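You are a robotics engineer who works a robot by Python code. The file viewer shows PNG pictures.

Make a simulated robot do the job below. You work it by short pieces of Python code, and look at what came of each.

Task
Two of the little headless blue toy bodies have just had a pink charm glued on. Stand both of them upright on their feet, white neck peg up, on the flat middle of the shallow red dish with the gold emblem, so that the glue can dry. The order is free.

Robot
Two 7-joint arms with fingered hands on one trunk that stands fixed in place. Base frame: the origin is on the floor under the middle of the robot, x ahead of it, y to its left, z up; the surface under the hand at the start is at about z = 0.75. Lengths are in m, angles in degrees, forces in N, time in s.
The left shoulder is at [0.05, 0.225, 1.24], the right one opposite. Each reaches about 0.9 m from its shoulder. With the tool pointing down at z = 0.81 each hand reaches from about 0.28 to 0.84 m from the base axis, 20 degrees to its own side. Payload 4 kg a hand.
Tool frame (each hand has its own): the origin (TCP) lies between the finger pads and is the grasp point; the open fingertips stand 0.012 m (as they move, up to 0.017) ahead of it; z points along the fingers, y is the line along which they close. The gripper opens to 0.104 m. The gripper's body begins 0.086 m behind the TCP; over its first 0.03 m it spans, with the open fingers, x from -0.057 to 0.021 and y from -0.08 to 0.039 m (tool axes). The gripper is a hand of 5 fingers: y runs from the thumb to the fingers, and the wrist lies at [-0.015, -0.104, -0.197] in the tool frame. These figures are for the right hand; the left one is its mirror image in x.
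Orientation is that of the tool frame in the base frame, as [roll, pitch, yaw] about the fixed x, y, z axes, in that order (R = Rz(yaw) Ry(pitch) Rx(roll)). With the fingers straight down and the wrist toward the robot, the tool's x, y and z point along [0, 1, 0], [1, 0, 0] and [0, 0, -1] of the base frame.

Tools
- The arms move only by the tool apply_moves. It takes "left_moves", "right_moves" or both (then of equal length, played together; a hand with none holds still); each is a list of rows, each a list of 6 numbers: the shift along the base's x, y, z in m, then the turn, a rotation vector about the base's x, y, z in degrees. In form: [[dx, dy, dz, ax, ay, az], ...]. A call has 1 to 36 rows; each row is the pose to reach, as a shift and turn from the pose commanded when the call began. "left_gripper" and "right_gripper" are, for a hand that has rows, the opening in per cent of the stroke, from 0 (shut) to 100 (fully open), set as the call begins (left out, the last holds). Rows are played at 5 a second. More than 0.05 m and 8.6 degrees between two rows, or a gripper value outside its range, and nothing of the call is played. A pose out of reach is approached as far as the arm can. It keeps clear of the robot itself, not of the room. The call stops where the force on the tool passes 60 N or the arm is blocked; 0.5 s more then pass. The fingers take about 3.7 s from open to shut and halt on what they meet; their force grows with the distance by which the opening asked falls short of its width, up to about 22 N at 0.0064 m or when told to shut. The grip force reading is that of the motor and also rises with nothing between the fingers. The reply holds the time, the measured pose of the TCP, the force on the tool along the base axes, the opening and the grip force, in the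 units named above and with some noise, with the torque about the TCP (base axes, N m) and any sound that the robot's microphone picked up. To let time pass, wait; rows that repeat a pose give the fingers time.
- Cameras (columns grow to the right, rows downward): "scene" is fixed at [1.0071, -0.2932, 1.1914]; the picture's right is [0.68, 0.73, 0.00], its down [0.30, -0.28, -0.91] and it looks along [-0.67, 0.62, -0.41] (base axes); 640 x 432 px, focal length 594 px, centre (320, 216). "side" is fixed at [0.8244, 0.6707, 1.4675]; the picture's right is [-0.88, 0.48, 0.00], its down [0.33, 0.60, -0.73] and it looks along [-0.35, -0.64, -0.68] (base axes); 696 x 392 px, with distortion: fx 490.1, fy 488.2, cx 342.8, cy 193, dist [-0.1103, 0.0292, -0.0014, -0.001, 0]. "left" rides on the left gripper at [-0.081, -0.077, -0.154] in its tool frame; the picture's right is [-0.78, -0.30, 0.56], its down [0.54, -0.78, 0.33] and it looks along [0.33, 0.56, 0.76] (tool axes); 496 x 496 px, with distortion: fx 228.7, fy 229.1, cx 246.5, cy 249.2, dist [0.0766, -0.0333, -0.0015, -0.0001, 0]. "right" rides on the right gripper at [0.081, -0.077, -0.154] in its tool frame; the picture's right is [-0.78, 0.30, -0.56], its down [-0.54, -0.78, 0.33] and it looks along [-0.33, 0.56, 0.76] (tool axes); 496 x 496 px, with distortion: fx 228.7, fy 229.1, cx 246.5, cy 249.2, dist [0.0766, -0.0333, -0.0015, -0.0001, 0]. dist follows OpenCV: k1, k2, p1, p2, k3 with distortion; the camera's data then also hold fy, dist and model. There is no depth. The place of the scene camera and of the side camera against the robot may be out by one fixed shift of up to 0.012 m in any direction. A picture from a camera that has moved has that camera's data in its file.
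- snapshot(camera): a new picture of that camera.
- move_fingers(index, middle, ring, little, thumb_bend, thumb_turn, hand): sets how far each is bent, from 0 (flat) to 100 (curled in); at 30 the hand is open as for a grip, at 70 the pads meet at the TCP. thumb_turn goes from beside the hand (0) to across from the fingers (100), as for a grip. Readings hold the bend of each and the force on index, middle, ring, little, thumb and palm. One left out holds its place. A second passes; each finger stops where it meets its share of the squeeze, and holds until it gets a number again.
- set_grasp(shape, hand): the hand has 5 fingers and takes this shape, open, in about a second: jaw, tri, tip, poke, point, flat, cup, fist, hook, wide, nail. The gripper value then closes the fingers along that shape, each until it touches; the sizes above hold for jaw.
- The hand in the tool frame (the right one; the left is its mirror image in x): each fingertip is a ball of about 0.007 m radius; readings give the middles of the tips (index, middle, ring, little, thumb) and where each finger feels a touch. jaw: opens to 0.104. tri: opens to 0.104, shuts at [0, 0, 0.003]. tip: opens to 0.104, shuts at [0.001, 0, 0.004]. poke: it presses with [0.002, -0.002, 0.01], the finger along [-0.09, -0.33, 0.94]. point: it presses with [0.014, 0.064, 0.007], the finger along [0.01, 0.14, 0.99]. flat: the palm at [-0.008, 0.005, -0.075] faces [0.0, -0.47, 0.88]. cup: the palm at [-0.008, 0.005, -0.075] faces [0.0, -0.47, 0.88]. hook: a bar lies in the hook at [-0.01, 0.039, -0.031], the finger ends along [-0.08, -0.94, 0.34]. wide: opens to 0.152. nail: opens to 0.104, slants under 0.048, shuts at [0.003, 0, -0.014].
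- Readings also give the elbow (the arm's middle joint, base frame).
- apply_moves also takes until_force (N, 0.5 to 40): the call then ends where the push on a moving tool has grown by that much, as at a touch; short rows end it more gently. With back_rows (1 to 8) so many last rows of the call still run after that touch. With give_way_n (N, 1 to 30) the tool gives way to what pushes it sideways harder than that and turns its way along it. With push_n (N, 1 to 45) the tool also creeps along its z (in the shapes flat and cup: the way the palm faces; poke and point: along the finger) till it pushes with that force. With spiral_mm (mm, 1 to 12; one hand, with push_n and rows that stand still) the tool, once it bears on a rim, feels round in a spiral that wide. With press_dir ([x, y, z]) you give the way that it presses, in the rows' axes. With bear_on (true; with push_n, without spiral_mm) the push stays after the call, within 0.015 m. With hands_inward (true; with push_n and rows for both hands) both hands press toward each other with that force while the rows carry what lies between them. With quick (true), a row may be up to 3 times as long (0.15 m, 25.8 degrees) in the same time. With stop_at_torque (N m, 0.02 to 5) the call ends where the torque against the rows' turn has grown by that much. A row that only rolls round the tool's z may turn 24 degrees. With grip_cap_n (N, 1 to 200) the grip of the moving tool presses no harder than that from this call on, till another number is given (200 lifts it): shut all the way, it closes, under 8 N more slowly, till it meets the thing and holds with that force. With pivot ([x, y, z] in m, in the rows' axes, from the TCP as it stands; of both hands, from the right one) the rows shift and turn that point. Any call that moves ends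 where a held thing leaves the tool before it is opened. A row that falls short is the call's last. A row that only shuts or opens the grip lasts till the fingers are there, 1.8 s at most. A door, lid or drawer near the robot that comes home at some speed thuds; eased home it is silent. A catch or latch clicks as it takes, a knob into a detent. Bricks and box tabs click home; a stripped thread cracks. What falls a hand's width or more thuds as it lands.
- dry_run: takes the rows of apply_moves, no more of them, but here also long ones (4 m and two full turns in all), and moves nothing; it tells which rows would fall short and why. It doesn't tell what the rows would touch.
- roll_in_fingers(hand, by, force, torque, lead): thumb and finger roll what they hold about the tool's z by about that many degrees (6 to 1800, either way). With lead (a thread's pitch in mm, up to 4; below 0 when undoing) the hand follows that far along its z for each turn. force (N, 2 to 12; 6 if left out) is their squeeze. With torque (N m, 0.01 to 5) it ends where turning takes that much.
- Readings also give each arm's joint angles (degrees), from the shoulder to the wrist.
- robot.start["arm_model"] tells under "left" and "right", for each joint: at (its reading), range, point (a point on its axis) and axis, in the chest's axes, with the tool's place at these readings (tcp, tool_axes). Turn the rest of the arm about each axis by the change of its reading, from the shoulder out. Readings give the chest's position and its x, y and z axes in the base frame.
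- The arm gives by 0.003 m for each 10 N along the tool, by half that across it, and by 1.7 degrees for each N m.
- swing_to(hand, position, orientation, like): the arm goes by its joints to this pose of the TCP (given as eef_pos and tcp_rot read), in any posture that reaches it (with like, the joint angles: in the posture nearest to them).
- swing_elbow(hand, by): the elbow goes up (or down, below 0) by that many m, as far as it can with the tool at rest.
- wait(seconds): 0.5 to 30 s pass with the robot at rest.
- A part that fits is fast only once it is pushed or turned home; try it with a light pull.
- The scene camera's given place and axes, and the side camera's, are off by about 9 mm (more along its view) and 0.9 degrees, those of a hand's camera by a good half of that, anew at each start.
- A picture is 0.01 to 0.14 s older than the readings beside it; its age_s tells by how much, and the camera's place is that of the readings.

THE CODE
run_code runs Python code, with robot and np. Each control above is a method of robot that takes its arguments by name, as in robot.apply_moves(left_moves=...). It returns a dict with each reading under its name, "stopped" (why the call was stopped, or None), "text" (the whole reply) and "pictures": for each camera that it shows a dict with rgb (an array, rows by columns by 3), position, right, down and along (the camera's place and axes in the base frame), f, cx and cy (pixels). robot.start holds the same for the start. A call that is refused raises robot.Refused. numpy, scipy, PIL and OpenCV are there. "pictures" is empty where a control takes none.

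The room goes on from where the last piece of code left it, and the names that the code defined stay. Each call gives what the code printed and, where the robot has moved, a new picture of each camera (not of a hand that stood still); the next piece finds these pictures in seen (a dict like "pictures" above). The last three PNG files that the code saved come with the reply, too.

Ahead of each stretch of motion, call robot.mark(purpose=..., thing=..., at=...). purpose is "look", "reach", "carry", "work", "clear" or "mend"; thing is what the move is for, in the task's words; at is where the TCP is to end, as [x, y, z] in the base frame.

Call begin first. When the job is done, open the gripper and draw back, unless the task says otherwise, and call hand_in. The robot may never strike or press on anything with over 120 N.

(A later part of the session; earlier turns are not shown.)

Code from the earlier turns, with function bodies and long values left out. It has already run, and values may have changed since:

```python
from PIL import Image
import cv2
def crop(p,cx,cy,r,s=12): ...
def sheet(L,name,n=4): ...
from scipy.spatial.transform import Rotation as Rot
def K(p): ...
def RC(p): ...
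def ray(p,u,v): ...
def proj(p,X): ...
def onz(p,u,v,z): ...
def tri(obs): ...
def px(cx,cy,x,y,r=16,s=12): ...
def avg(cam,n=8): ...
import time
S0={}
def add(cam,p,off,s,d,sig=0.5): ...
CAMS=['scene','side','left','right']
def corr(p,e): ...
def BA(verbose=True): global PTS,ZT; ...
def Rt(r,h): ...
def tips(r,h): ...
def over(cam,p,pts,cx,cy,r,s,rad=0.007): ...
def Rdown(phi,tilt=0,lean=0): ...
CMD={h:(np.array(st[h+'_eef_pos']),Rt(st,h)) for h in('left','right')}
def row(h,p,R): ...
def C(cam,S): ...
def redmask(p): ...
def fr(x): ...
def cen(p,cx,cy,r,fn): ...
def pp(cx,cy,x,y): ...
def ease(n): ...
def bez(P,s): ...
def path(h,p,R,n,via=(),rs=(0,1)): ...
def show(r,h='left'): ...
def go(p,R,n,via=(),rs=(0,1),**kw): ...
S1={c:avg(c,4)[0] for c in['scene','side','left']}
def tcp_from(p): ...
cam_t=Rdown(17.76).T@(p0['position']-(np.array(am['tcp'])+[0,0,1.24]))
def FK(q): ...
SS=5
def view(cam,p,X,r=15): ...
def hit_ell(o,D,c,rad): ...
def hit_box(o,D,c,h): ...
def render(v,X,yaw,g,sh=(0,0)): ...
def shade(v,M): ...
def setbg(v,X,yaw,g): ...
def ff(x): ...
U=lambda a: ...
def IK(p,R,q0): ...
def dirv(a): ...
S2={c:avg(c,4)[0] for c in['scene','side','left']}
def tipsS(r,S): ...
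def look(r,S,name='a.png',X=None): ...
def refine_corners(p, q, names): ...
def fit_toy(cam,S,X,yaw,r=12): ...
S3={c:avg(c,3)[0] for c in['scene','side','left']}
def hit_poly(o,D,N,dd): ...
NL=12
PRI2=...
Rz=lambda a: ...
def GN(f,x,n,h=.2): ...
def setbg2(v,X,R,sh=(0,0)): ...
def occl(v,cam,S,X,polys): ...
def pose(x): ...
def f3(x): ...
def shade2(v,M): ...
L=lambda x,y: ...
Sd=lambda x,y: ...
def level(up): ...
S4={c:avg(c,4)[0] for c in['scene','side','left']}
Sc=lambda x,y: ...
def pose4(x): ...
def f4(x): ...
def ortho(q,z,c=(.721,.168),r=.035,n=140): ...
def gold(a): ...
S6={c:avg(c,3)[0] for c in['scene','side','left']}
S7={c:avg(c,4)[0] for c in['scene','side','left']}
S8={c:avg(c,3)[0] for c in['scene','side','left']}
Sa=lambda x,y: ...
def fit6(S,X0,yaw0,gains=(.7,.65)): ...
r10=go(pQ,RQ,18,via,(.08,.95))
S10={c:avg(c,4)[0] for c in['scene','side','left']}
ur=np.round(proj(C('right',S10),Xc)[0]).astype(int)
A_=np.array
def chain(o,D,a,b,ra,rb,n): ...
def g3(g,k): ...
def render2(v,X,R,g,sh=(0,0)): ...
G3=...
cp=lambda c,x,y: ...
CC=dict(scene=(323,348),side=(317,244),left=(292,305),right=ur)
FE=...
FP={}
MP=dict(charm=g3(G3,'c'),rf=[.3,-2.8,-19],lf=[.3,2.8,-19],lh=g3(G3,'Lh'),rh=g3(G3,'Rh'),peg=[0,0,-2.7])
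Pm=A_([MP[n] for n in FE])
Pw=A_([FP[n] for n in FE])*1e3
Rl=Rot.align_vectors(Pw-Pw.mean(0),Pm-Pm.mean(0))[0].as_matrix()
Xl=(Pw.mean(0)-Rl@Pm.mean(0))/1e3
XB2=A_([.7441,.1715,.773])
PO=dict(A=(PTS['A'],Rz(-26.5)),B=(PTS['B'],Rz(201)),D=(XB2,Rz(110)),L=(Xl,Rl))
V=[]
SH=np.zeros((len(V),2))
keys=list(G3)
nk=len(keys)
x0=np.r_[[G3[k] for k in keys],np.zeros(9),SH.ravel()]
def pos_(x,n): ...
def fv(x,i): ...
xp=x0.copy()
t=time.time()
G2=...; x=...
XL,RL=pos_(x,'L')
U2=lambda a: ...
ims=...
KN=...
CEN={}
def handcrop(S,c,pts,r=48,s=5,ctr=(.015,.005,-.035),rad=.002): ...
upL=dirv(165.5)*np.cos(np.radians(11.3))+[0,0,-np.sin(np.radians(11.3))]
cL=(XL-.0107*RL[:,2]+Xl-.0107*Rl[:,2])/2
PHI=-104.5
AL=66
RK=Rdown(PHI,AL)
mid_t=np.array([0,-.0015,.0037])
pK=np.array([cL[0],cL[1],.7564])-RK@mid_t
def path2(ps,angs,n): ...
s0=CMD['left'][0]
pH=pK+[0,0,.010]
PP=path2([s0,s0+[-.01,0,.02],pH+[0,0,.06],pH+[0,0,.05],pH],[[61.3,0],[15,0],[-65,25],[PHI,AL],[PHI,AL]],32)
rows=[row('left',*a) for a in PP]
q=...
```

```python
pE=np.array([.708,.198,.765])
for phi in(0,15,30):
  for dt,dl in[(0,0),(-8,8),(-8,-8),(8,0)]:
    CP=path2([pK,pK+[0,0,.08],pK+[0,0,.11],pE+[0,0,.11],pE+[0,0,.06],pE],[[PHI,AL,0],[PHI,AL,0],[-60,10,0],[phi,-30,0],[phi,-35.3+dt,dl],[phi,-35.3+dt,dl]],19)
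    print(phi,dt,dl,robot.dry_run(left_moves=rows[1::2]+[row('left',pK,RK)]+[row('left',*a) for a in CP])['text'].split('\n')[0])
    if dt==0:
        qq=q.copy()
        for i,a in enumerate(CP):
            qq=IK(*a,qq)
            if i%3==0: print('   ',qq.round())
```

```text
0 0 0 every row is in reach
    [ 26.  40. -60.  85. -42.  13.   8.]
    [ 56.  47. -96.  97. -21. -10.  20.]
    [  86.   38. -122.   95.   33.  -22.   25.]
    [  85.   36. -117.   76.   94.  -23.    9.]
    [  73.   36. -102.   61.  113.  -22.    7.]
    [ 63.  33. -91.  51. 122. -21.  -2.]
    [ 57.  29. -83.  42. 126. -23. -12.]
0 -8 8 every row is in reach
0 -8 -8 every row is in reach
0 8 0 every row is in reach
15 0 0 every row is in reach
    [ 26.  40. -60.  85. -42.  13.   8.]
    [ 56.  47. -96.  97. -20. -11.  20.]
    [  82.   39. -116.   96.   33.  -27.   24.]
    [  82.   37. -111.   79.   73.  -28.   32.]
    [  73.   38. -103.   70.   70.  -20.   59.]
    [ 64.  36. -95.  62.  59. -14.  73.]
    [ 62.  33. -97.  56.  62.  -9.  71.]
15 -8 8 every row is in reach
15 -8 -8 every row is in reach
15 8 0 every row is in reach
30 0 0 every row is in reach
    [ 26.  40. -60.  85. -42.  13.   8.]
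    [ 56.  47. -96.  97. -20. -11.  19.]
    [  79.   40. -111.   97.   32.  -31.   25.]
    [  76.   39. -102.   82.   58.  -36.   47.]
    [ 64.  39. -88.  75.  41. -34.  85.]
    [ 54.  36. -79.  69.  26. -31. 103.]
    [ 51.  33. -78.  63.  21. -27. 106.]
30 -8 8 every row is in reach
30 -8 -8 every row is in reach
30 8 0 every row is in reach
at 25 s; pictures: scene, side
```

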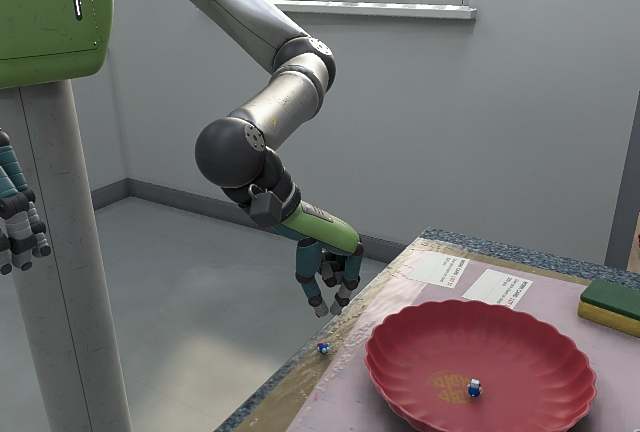

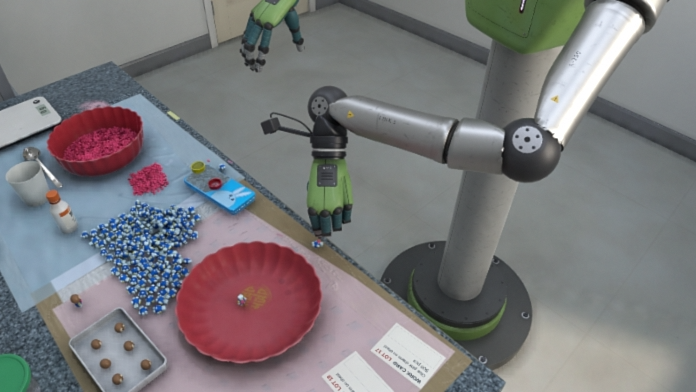

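```python
pH=pK+[0,0,.012]
PP=path2([s0,s0+[-.01,0,.02],pH+[0,0,.06],pH+[0,0,.05],pH],[[61.3,0],[12,0],[-62,25],[PHI,AL],[PHI,AL]],35)
print(max(np.degrees(Rot.from_matrix(PP[i+1][1]@PP[i][1].T).magnitude()) for i in range(len(PP)-1)))
def clear(X):
    e=(X-[.5355,.1336,0])@dirv(195);h=X[2]-.7492
    return h if e<0 else (np.hypot(e,h) if h>0 else e)
for n,k in dict(KN,cam=[-.087,-.087,-.169],wrist=[.015,-.104,-.197],th=[-.021,-.06,-.09]).items(): print(n,round(min(clear(p+R@k) for p,R in PP),3),end='; ')
rows=[row('left',*a) for a in PP];d=robot.dry_run(left_moves=rows)['text'];assert 'every row' in d
robot.mark(purpose='mend',thing='second blue toy body with a pink charm, lying on its back',at=[float(v) for v in pK])
r11=robot.apply_moves(left_moves=rows,left_gripper=28);show(r11);CMD['left']=(pH,RK)
S11={c:avg(c,4)[0] for c in CAMS}
def look4(r,S,X,name='a.png'):
    Tt=tipsS(r,S);a=tcp_from(S['left'])[0];print('tcp',a,'cmd',CMD['left'][0],'fk',FK(r['left_joint angles'])[0]);Ls=[]
    for c,rr,s in[('scene',30,12),('side',24,15),('left',45,8),('right',30,12)]:
        u=np.round(proj(C(c,S),X)[0]).astype(int);CEN[id(S),c]=(u-rr,s)
        Ls.append(over(c,S[c],Tt[[0,4]],*u,rr,s))
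    sheet(Ls,name,2)
look4(r11,S11,cL+[0,0,.006])
```

```text
8.343950726753976
mDIP 0.045; mPIP 0.047; rDIP 0.063; rPIP 0.065; lDIP 0.078; lPIP 0.085; cam 0.1; wrist 0.138; th 0.046; stopped None clock 32.2
eef_pos [0.5657, 0.1111, 0.7716]
tcp_rot [-179.9, -66.2, -14.5]
wrist_force [-0.4, -0.3, -0.6]
grip_width 0.0265
gripper_force 0.0
bend [58.0, 93.0, 95.0, 96.0, 60.0, 100.0]
finger forces [0.0, 0.1, 0.0, 0.1, 0.0, 0.0]
fingertips [[0.0007, 0.0223, 0.0038], [0.0074, -0.0037, -0.0462], [0.025, -0.007, -0.0558], [0.0359, -0.008, -0.061], [-0.0009, -0.0216, 0.0026]]
joint angles [22.8, 39.0, -55.3, 84.6, -49.5, 15.3, 12.4]
elbow [0.1716, 0.4355, 0.9863]
tcp [0.5657 0.1109 0.7709] cmd [0.5652 0.1118 0.7699] fk [0.5654 0.1118 0.7703]
at 32 s; pictures: scene, left, side, a.png
```

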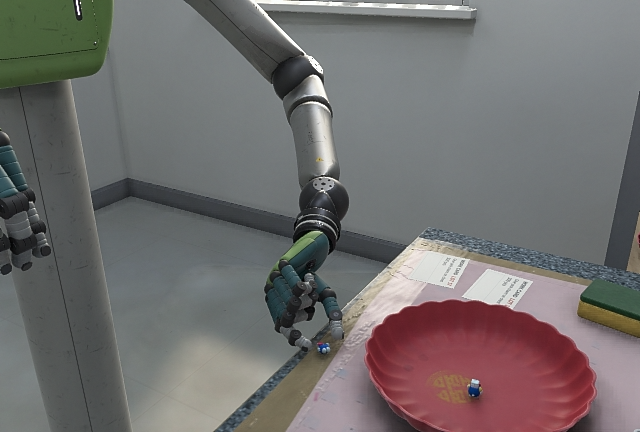

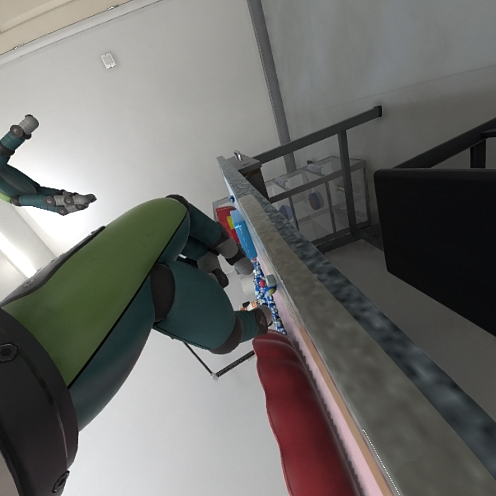

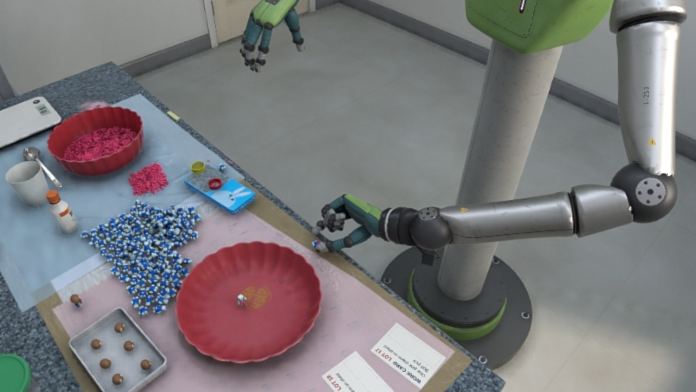

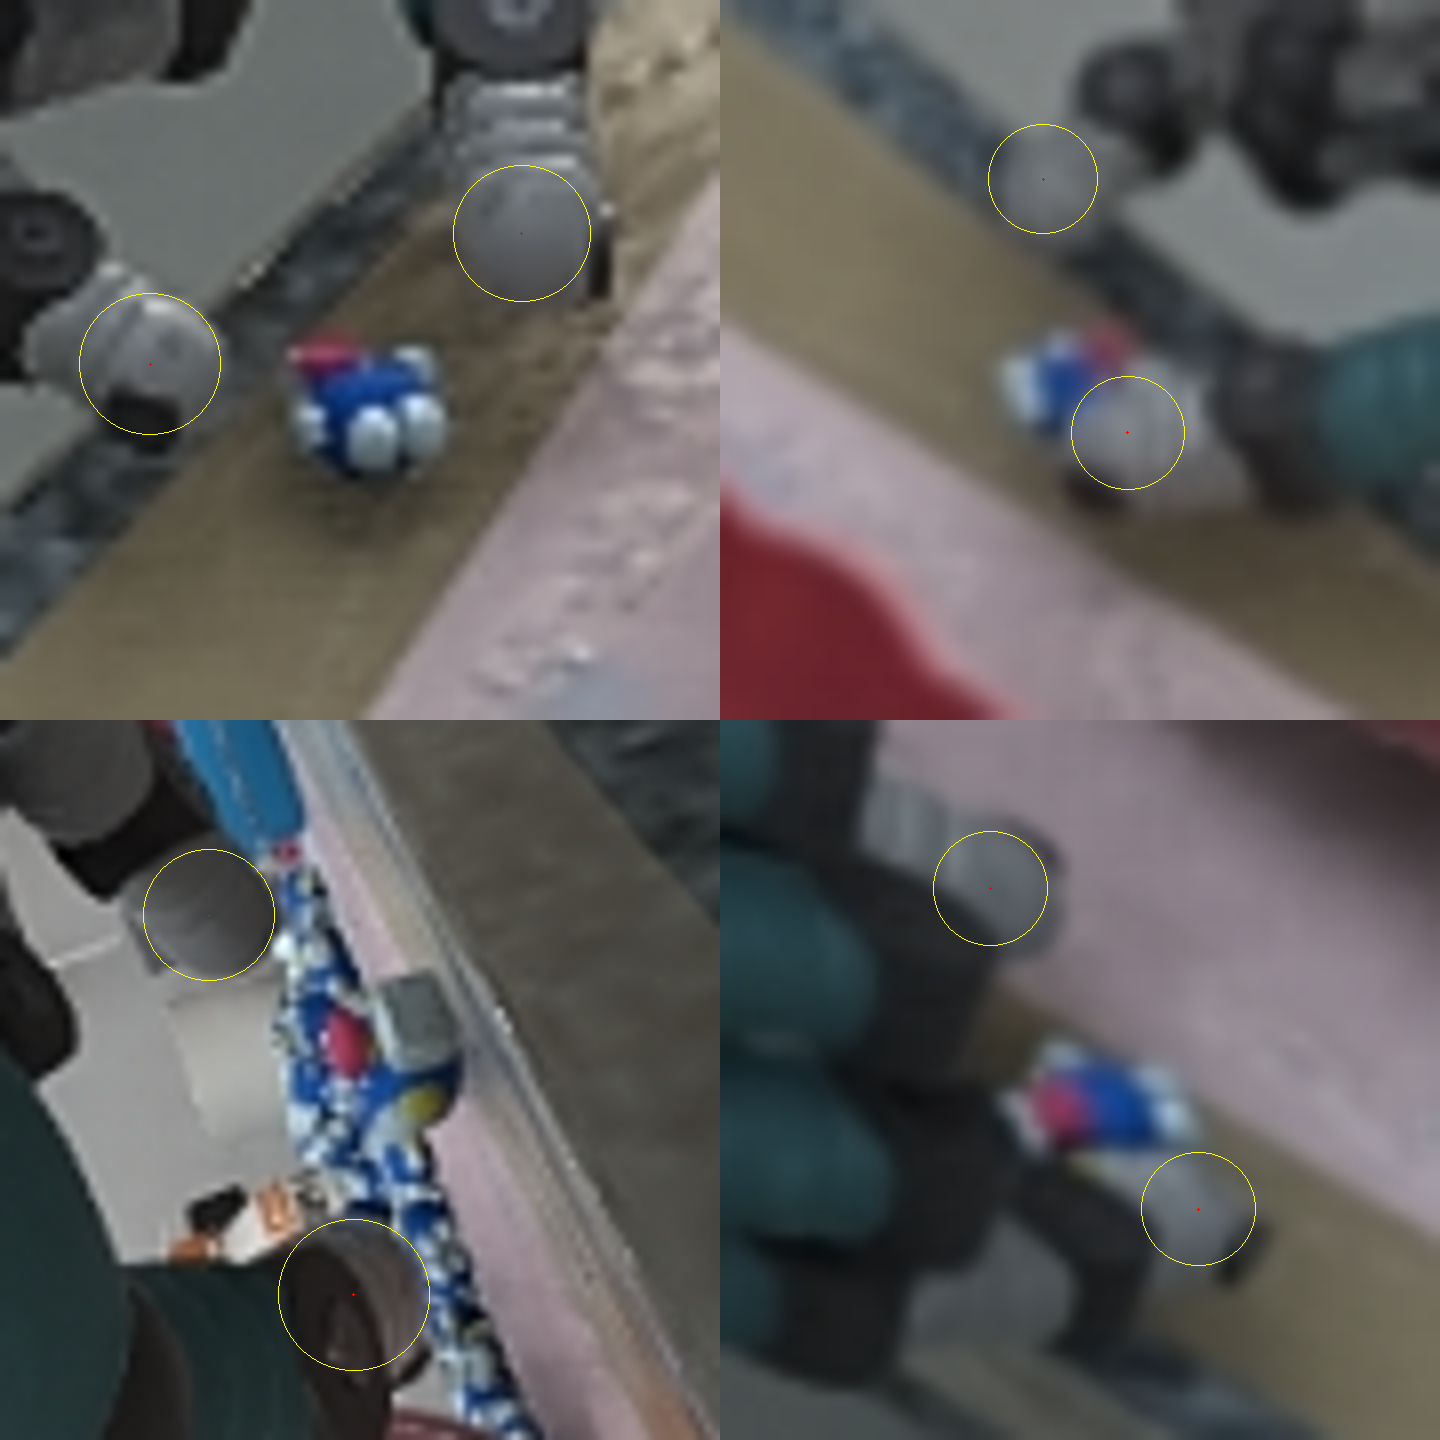

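```python
def tr(S,d):
    return tri([(C(c,S),*(CEN[id(S),c][0]+np.array(u)/CEN[id(S),c][1]-.5)) for c,u in d.items()])
Fr=np.array([dirv(165.5),dirv(75.5),[0,0,1]]);O=np.array([cL[0],cL[1],.7492])
for n,d in dict(index=dict(scene=(152,368),left=(207,195),right=(470,488),side=(325,190)),thumb=dict(scene=(525,235),side=(410,435),right=(285,170),left=(352,570)),charm=dict(scene=(325,352),side=(388,342),left=(348,323),right=(340,392)),lhand=dict(scene=(415,360),left=(395,415),right=(345,335))).items():
    X,e=tr(S11,d);print(n,Fr@(X-O)*1e3,e)
print((tipsS(r11,S11)[[0,4]]-O)@Fr.T*1e3,(tips(r11,'left')[[0,4]]-O)@Fr.T*1e3)
for n,X in FP.items(): print(n,Fr@(X-O)*1e3)
# heights as seen by the hand camera alone
q=C('left',S11);o_,s_=CEN[id(S11),'left']
def hgt(u,X):
    o,d=ray(q,*(o_+np.array(u)/s_-.5));return Fr@(o+d*np.linalg.norm(X-o)-O)*1e3
Tt=tipsS(r11,S11)
for n,u,X in[('index',(207,195),Tt[0]),('thumb',(352,570),Tt[4]),('back',(463,370),cL),('lsleeve',(418,385),cL+.002*Fr[0]+.006*Fr[1]),('lhand',(395,415),FP['lh']),('charm',(348,323),FP['charm']),('pegend',(418,285),XL),('edge',(505,300),cL+.03*dirv(141))]: print(n,hgt(u,X))
```

```text
index [ -0.7361 -24.003   20.2522] [array([ 0.1, -0.3]), array([1. , 0.1]), array([0.2, 0. ]), array([ 0.1, -0.4])]
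thumb [ 0.2729 19.2295 19.9142] [array([-0.2,  0.1]), array([-0.4, -0.1]), array([-0.8, -0. ]), array([0.3, 0.6])]
charm [ 3.3201 -3.0606 11.5864] [array([-0.5,  0.1]), array([0.3, 0. ]), array([ 0.5, -0.2]), array([ 0.5, -0.5])]
lhand [-0.2634  5.7416 10.1925] [array([-0.2, -0.3]), array([ 0.7, -0.8]), array([ 0.2, -0.5])]
[[ -1.0881 -24.5241  20.7635]
 [  0.7564  19.3697  19.9106]] [[ -1.0485 -24.3043  21.4913]
 [  0.7652  19.5935  20.5425]]
charm [ 3.2015 -2.4965 10.8748]
rf [-7.5236 -2.6932  7.5112]
lf [-7.4949  3.1851  7.2986]
lh [0.3214 6.8934 8.4477]
rh [-1.3357 -6.9783  7.2338]
peg [ 7.9833 -0.089   4.5127]
index [ -1.024  -24.6198  20.9926]
thumb [ 0.8875 18.9524 19.9211]
back [-1.4447  3.8338  3.096 ]
lsleeve [2.2639 5.0977 7.8684]
lhand [ 0.4644  6.3768 10.9577]
charm [ 3.4094 -2.9899 11.9773]
pegend [10.5837 -0.8038  4.5957]
edge [28.2493 11.3141 -0.5421]
at 32 s; pictures: none, as the robot has not moved
```

```python
p1=pH+[0,0,-.0105];rows=path('left',p1,RK,4)+[row('left',p1+[0,0,-.0006*k],RK) for k in range(1,6)]
r12=robot.apply_moves(left_moves=rows,left_gripper=20,until_force=0.6);show(r12);print(r12.get('left_touch'))
CMD['left']=((p1+[0,0,-.003]) if not r12['stopped'] else np.array([p1[0],p1[1],r12['left_eef_pos'][2]]),RK)
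S12={c:avg(c,4)[0] for c in CAMS}
look4(r12,S12,cL)
```

```text
stopped stopped in row 8 (left hand): the force on the tool changed by as much as was asked; the commanded pose now lies on the row's line, as far along as the tool got clock 34.2
eef_pos [0.5646, 0.1115, 0.7599]
tcp_rot [-179.9, -66.2, -14.4]
wrist_force [-0.3, 0.1, 0.3]
grip_width 0.0228
gripper_force 2.9
bend [65.0, 95.0, 97.0, 98.0, 62.0, 100.0]
finger forces [0.2, 0.1, 0.0, 0.1, 0.1, 0.0]
fingertips [[-0.0008, 0.0149, 0.0027], [0.0072, -0.0038, -0.0513], [0.0244, -0.0069, -0.0582], [0.0357, -0.0084, -0.0647], [0.0004, -0.0149, 0.0022]]
joint angles [21.4, 37.2, -53.4, 82.3, -49.2, 16.8, 9.9]
elbow [0.1667, 0.4247, 0.9741]
None
tcp [0.5656 0.1107 0.7587] cmd [0.5652 0.1118 0.7599] fk [0.566  0.1112 0.759 ]
at 34 s; pictures: scene, left, side, a.png
```

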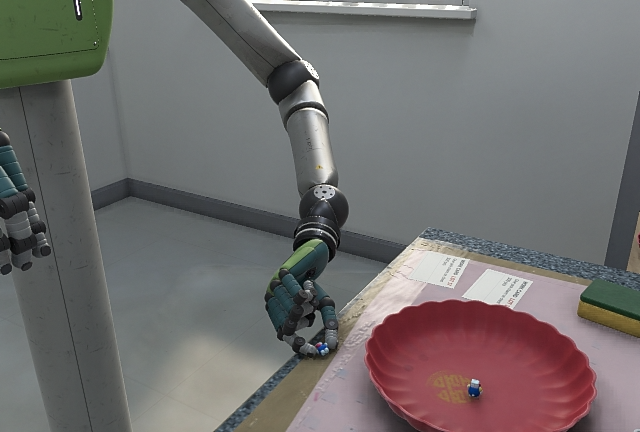

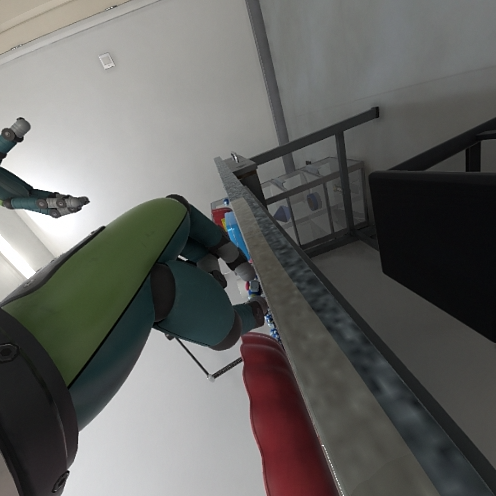

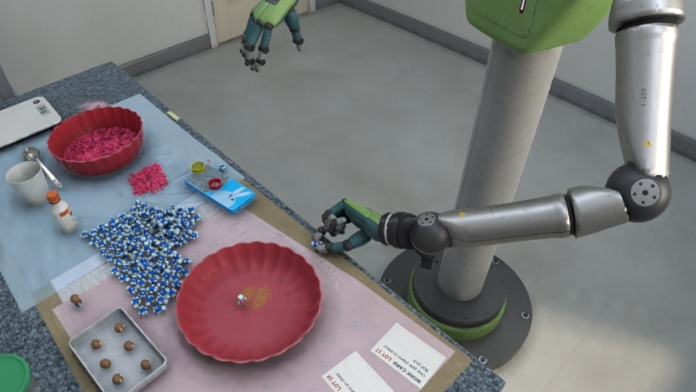

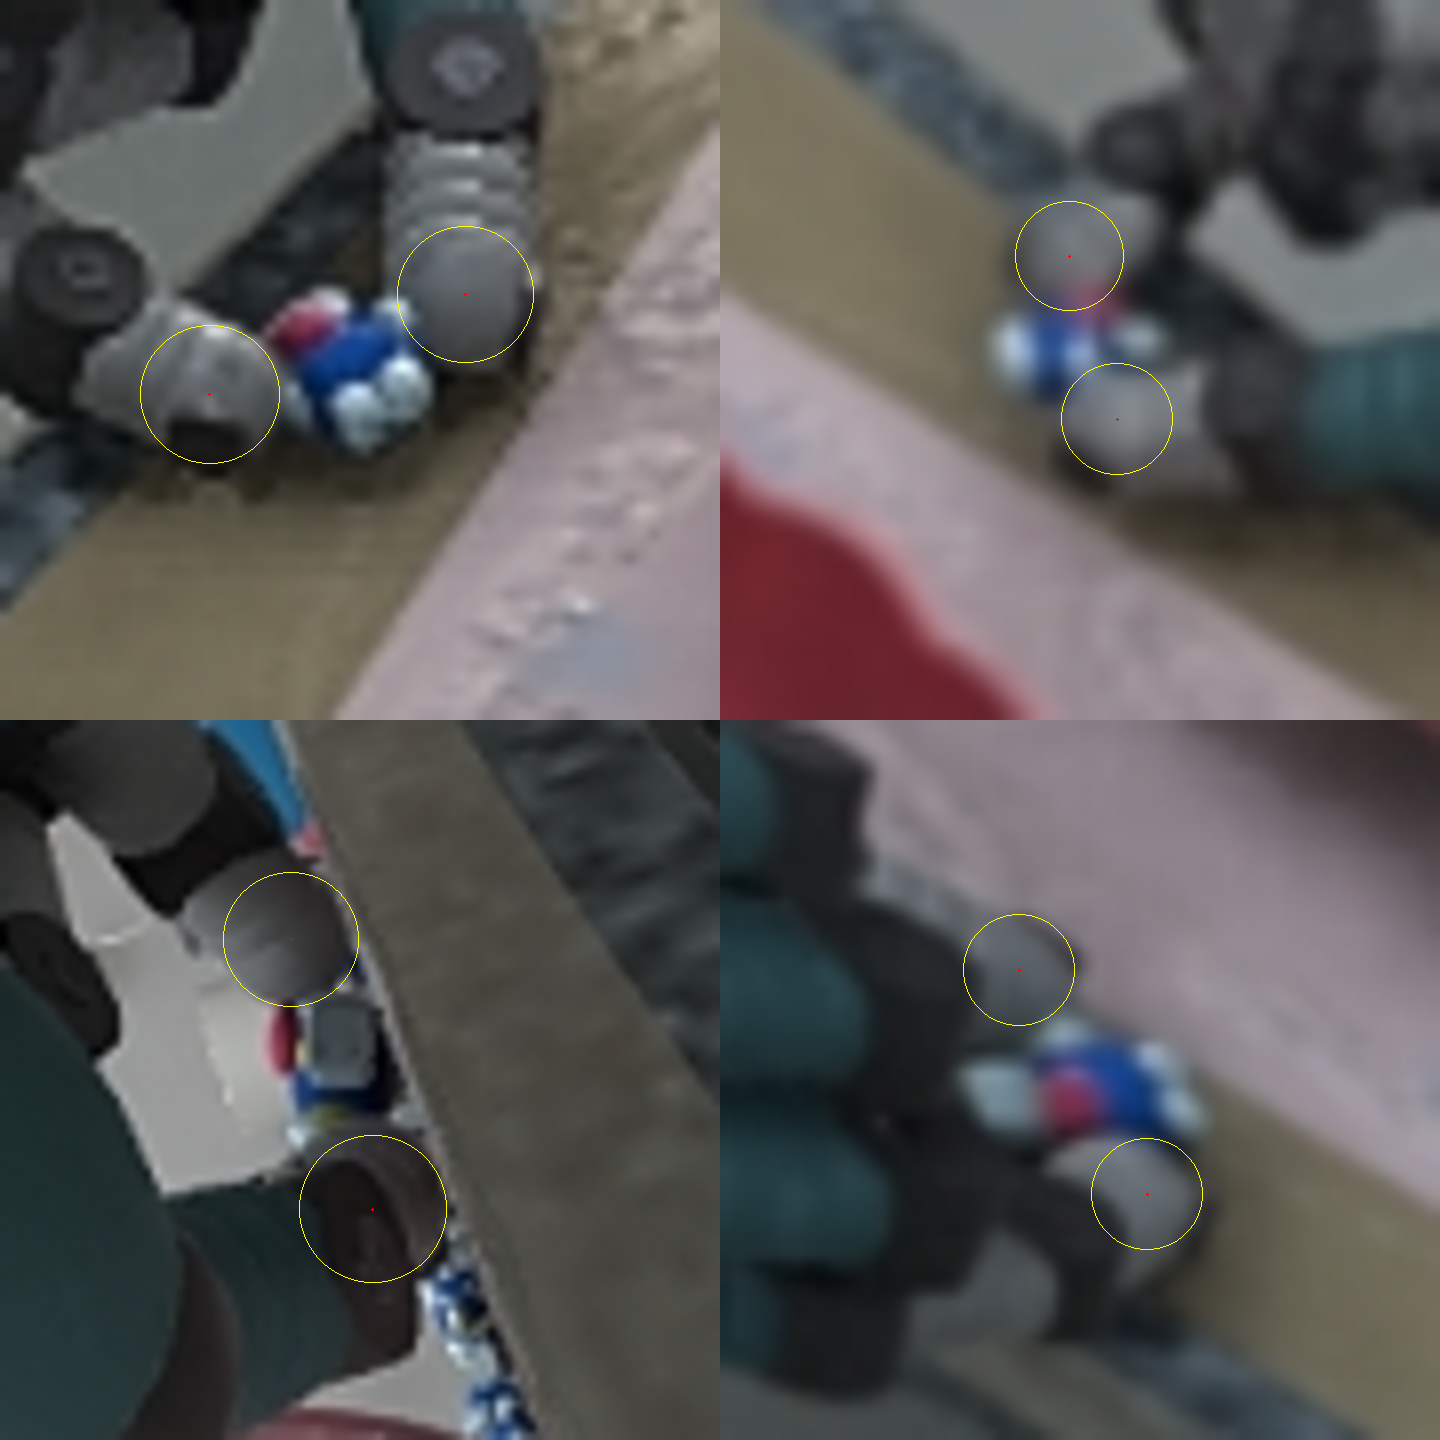

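```python
print(r12['text'][:1500])
for n,d in dict(index=dict(scene=(210,392),left=(291,220),right=(427,470),side=(350,258)),thumb=dict(scene=(465,300),side=(398,420),right=(302,255),left=(368,480)),charm=dict(scene=(303,325),side=(375,300),left=(283,322),right=(350,382)),lhand=dict(scene=(392,315),left=(303,415),right=(340,313),side=(360,352)),rf=dict(scene=(358,415),right=(460,388)),lf=dict(scene=(403,390),right=(437,345)),peg=dict(side=(412,342),right=(285,385),left=(340,330))).items():
    X,e=tr(S12,d);print(n,Fr@(X-O)*1e3,e);FP[n+'12']=X
CC=dict(scene=(323,348),side=(317,244),left=(254,288),right=ur)
def zoom4(S,CC,name='a.png'):
    sheet([Image.fromarray(np.clip(255*(np.array(crop(S[c],*CC[c],16,22))/220)**.75,0,255).astype(np.uint8)) for c in CAMS],name,2)
zoom4(S12,CC)
```

```text
clock: 34.2
left_eef_pos: [0.5646, 0.1115, 0.7599]
left_tcp_rot: [-179.9, -66.2, -14.4]
left_wrist_force: [-0.3, 0.1, 0.3]
left_wrist_torque: [-0.02, 0.0, 0.03]
left_grip_width: 0.0228
left_gripper_force: 2.9
left_shape: tip
left_bend: [65.0, 95.0, 97.0, 98.0, 62.0, 100.0]
left_finger forces: [0.2, 0.1, 0.0, 0.1, 0.1, 0.0]
left_fingertips: [[-0.0008, 0.0149, 0.0027], [0.0072, -0.0038, -0.0513], [0.0244, -0.0069, -0.0582], [0.0357, -0.0084, -0.0647], [0.0004, -0.0149, 0.0022]]
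left_joint angles: [21.4, 37.2, -53.4, 82.3, -49.2, 16.8, 9.9]
left_elbow: [0.1667, 0.4247, 0.9741]
right_eef_pos: [0.4987, -0.1988, 0.9897]
right_tcp_rot: [-179.9, -0.1, 107.7]
right_wrist_force: [0.0, 0.7, 0.3]
right_wrist_torque: [0.02, -0.03, 0.01]
right_grip_width: 0.1039
right_gripper_force: 0.1
right_shape: jaw
right_bend: [30.0, 30.0, 30.0, 30.0, 30.0, 97.0]
right_finger forces: [0.0, 0.1, 0.0, 0.1, 0.0, 0.1]
right_fingertips: [[0.0059, 0.0578, 0.0031], [-0.0108, 0.059, 0.0039], [-0.0278, 0.058, -0.0003], [-0.0421, 0.0567, -0.0176], [0.0003, -0.0596, 0.0018]]
right_joint angles: [32.7, 43.2, -28.8, 123.3, 43.0, -87.8, 28.1]
right_elbow: [0.2065, -0.4549, 1.0314]
left joints allow a turn about the tool's z of: [20.0, -110.0]
chest position: [0.001, -0.0004, 1.2395]
chest axes: [[1.0, 0.0, 0.0], [0.0, 1.0, 0.0], [0.0, 0.0, 1.0]]
stopped in row 8 (left hand): the force on the tool changed by as much as was asked; the commanded pose now lies on the row's line, as far along as the tool got
index [  0.5047 -17.0832   7.7381] [array([0.1, 0.1]), array([-0. ,  0.2]), array([-0.1,  0.2]), array([-0. , -0.1])]
thumb [ 0.5784 12.0263  8.7684] [array([-0.3, -0.2]), array([-0.1, -0.1]), array([-0., -0.]), array([0.7, 0.5])]
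charm [ 2.3527 -6.1217 11.0024] [array([-0.4, -0.1]), array([ 0.4, -0.1]), array([ 0.9, -0.5]), array([ 0.7, -0.6])]
lhand [-0.9243  2.4869 11.7403] [array([-0.4, -0.5]), array([ 1.6, -0.7]), array([ 1.2, -0.6]), array([ 0.6, -0.2])]
rf [-8.0201 -4.842   6.06  ] [array([ 0.1, -0.1]), array([0. , 0.1])]
lf [-7.9496  0.3937  7.1125] [array([ 0.1, -0.1]), array([0. , 0.1])]
peg [ 6.8121 -2.0438  5.9139] [array([0.7, 0. ]), array([ 1.2, -0.8]), array([ 0.4, -1.5])]
at 34 s; pictures: a.png
```

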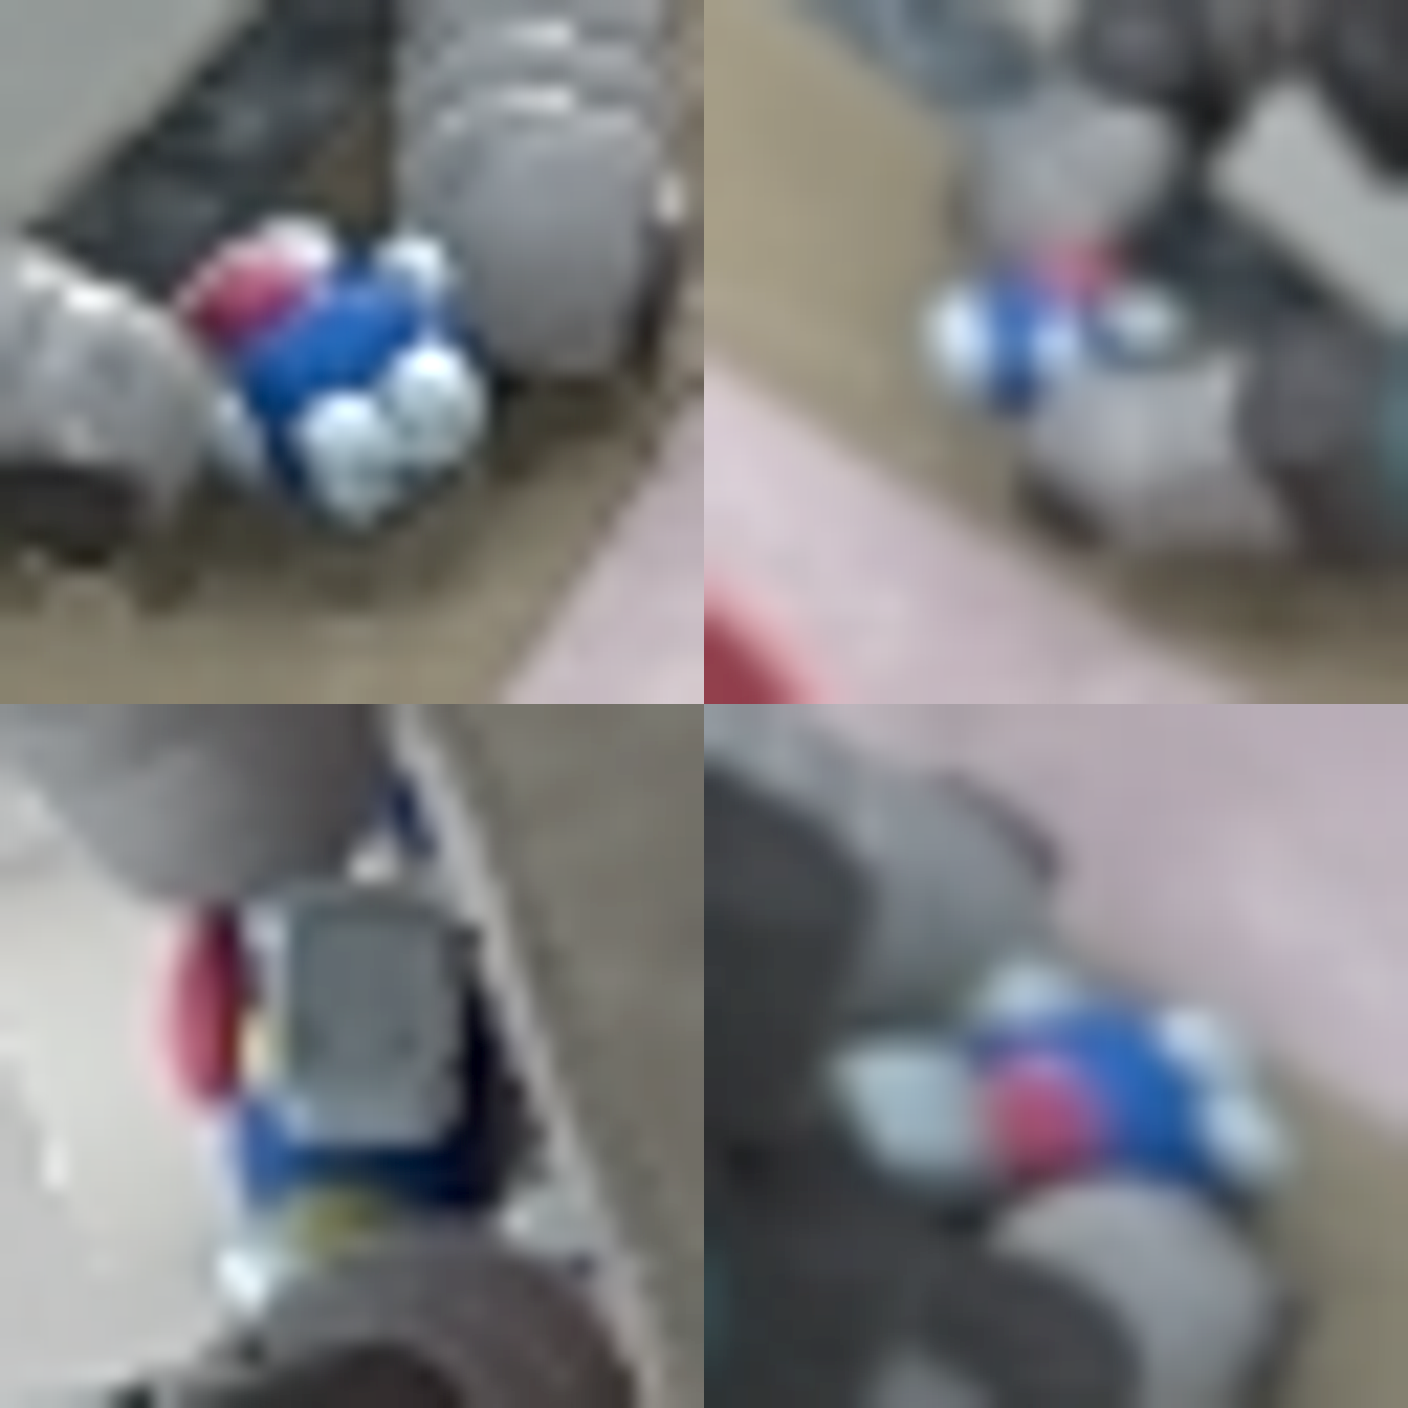

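```python
r13=robot.apply_moves(left_moves=[[0]*6]*5,left_gripper=0,grip_cap_n=1.5);show(r13);print(r13.get('left_touch'),r13.get('left_mean force'))
S13={c:avg(c,4)[0] for c in CAMS}
zoom4(S13,CC)
```

```text
stopped None clock 35.8
eef_pos [0.5648, 0.1116, 0.7601]
tcp_rot [-179.9, -66.2, -14.4]
wrist_force [-0.2, -0.2, 0.9]
grip_width 0.0113
gripper_force 1.6
bend [64.0, 94.0, 96.0, 97.0, 66.0, 100.0]
finger forces [1.7, 0.1, 0.1, 0.0, 1.6, 0.0]
fingertips [[0.0, 0.0128, 0.0029], [0.0081, -0.0025, -0.0484], [0.0254, -0.0066, -0.0567], [0.0366, -0.0079, -0.0639], [-0.0003, -0.013, 0.0022]]
joint angles [21.4, 37.3, -53.4, 82.3, -49.2, 16.9, 9.9]
elbow [0.1667, 0.4247, 0.9741]
[[-0.0021, 0.0085, 0.0036], None, None, None, [-0.0009, -0.0059, 0.0042]] [-0.05, -0.2, 0.31]
at 36 s; pictures: scene, left, side, a.png
```

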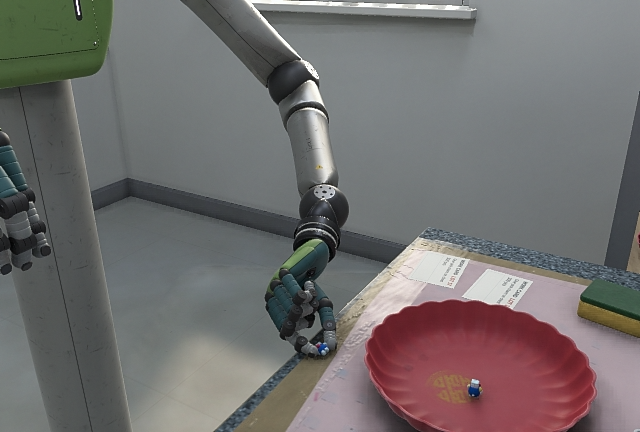

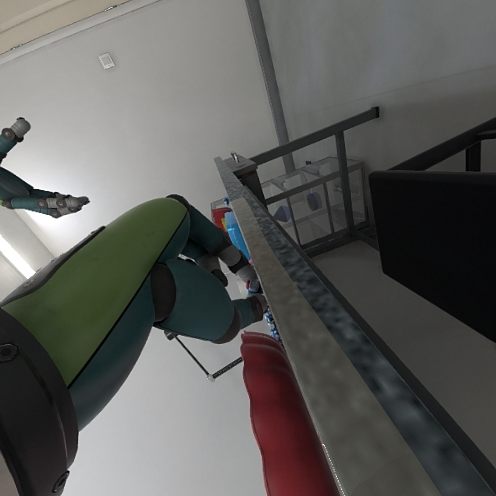

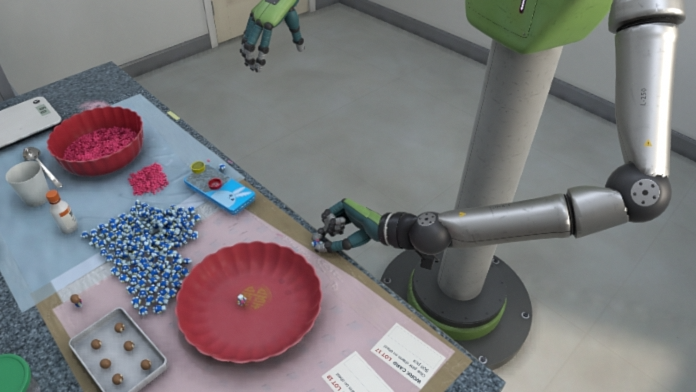

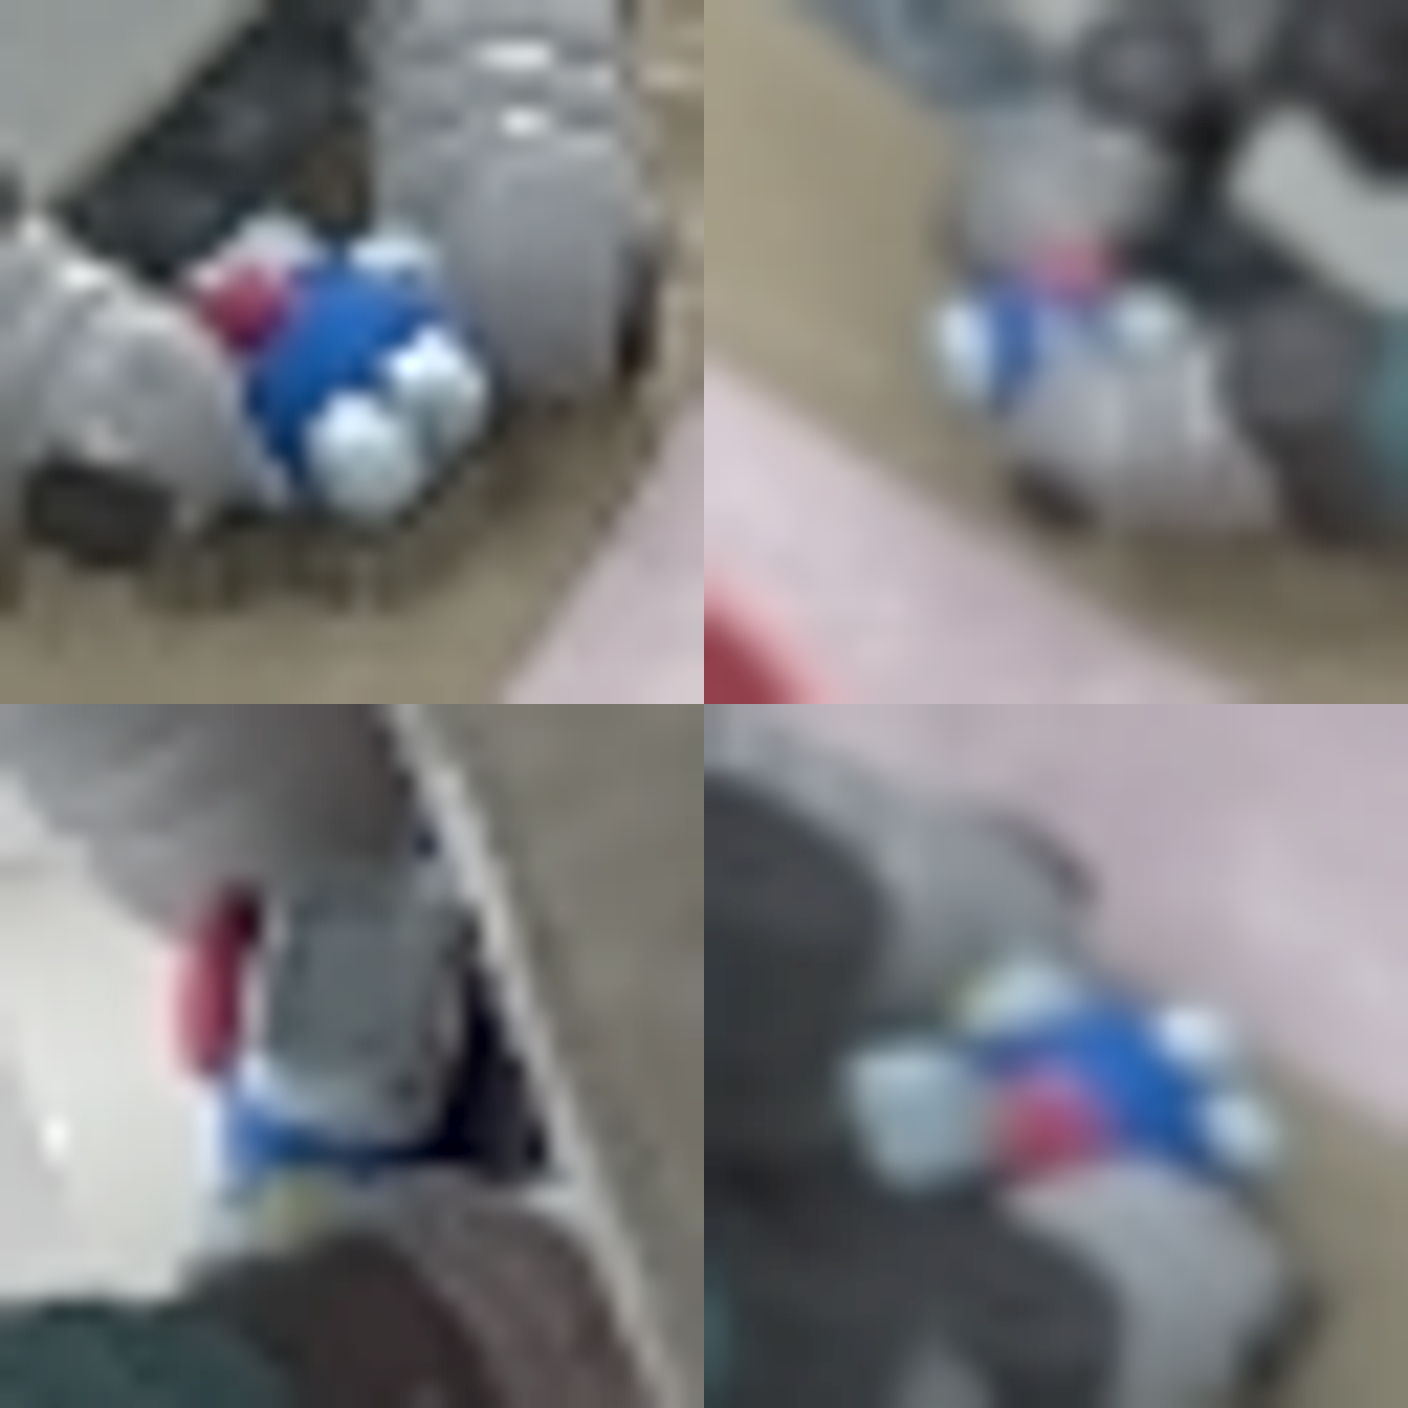

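```python
CMD['left']=(np.array([pK[0],pK[1],.7588]),RK)
pL=CMD['left'][0]+[0,0,.005]
r14=robot.apply_moves(left_moves=path('left',pL,RK,4));CMD['left']=(pL,RK);show(r14);print(r14.get('left_touch'))
S14={c:avg(c,4)[0] for c in CAMS}
CC14=dict(scene=(323,345),side=(317,242),left=(254,288),right=ur+[-1,-1])
zoom4(S14,CC14)
```

```text
stopped None clock 37.0
eef_pos [0.5645, 0.1121, 0.7644]
tcp_rot [-179.9, -66.2, -14.4]
wrist_force [-0.3, -0.3, -0.2]
grip_width 0.0113
gripper_force 1.2
bend [64.0, 94.0, 96.0, 98.0, 66.0, 100.0]
finger forces [1.4, 0.0, 0.0, 0.0, 1.4, 0.1]
fingertips [[0.0, 0.0128, 0.0029], [0.0081, -0.0025, -0.0484], [0.0254, -0.0066, -0.0567], [0.0366, -0.0079, -0.0639], [-0.0003, -0.013, 0.0022]]
joint angles [21.9, 38.2, -54.2, 83.5, -49.3, 16.1, 10.9]
elbow [0.1657, 0.4248, 0.9792]
[[-0.0003, 0.0077, 0.0045], None, None, None, [-0.0014, -0.0049, 0.003]]
at 37 s; pictures: scene, left, side, a.png
```

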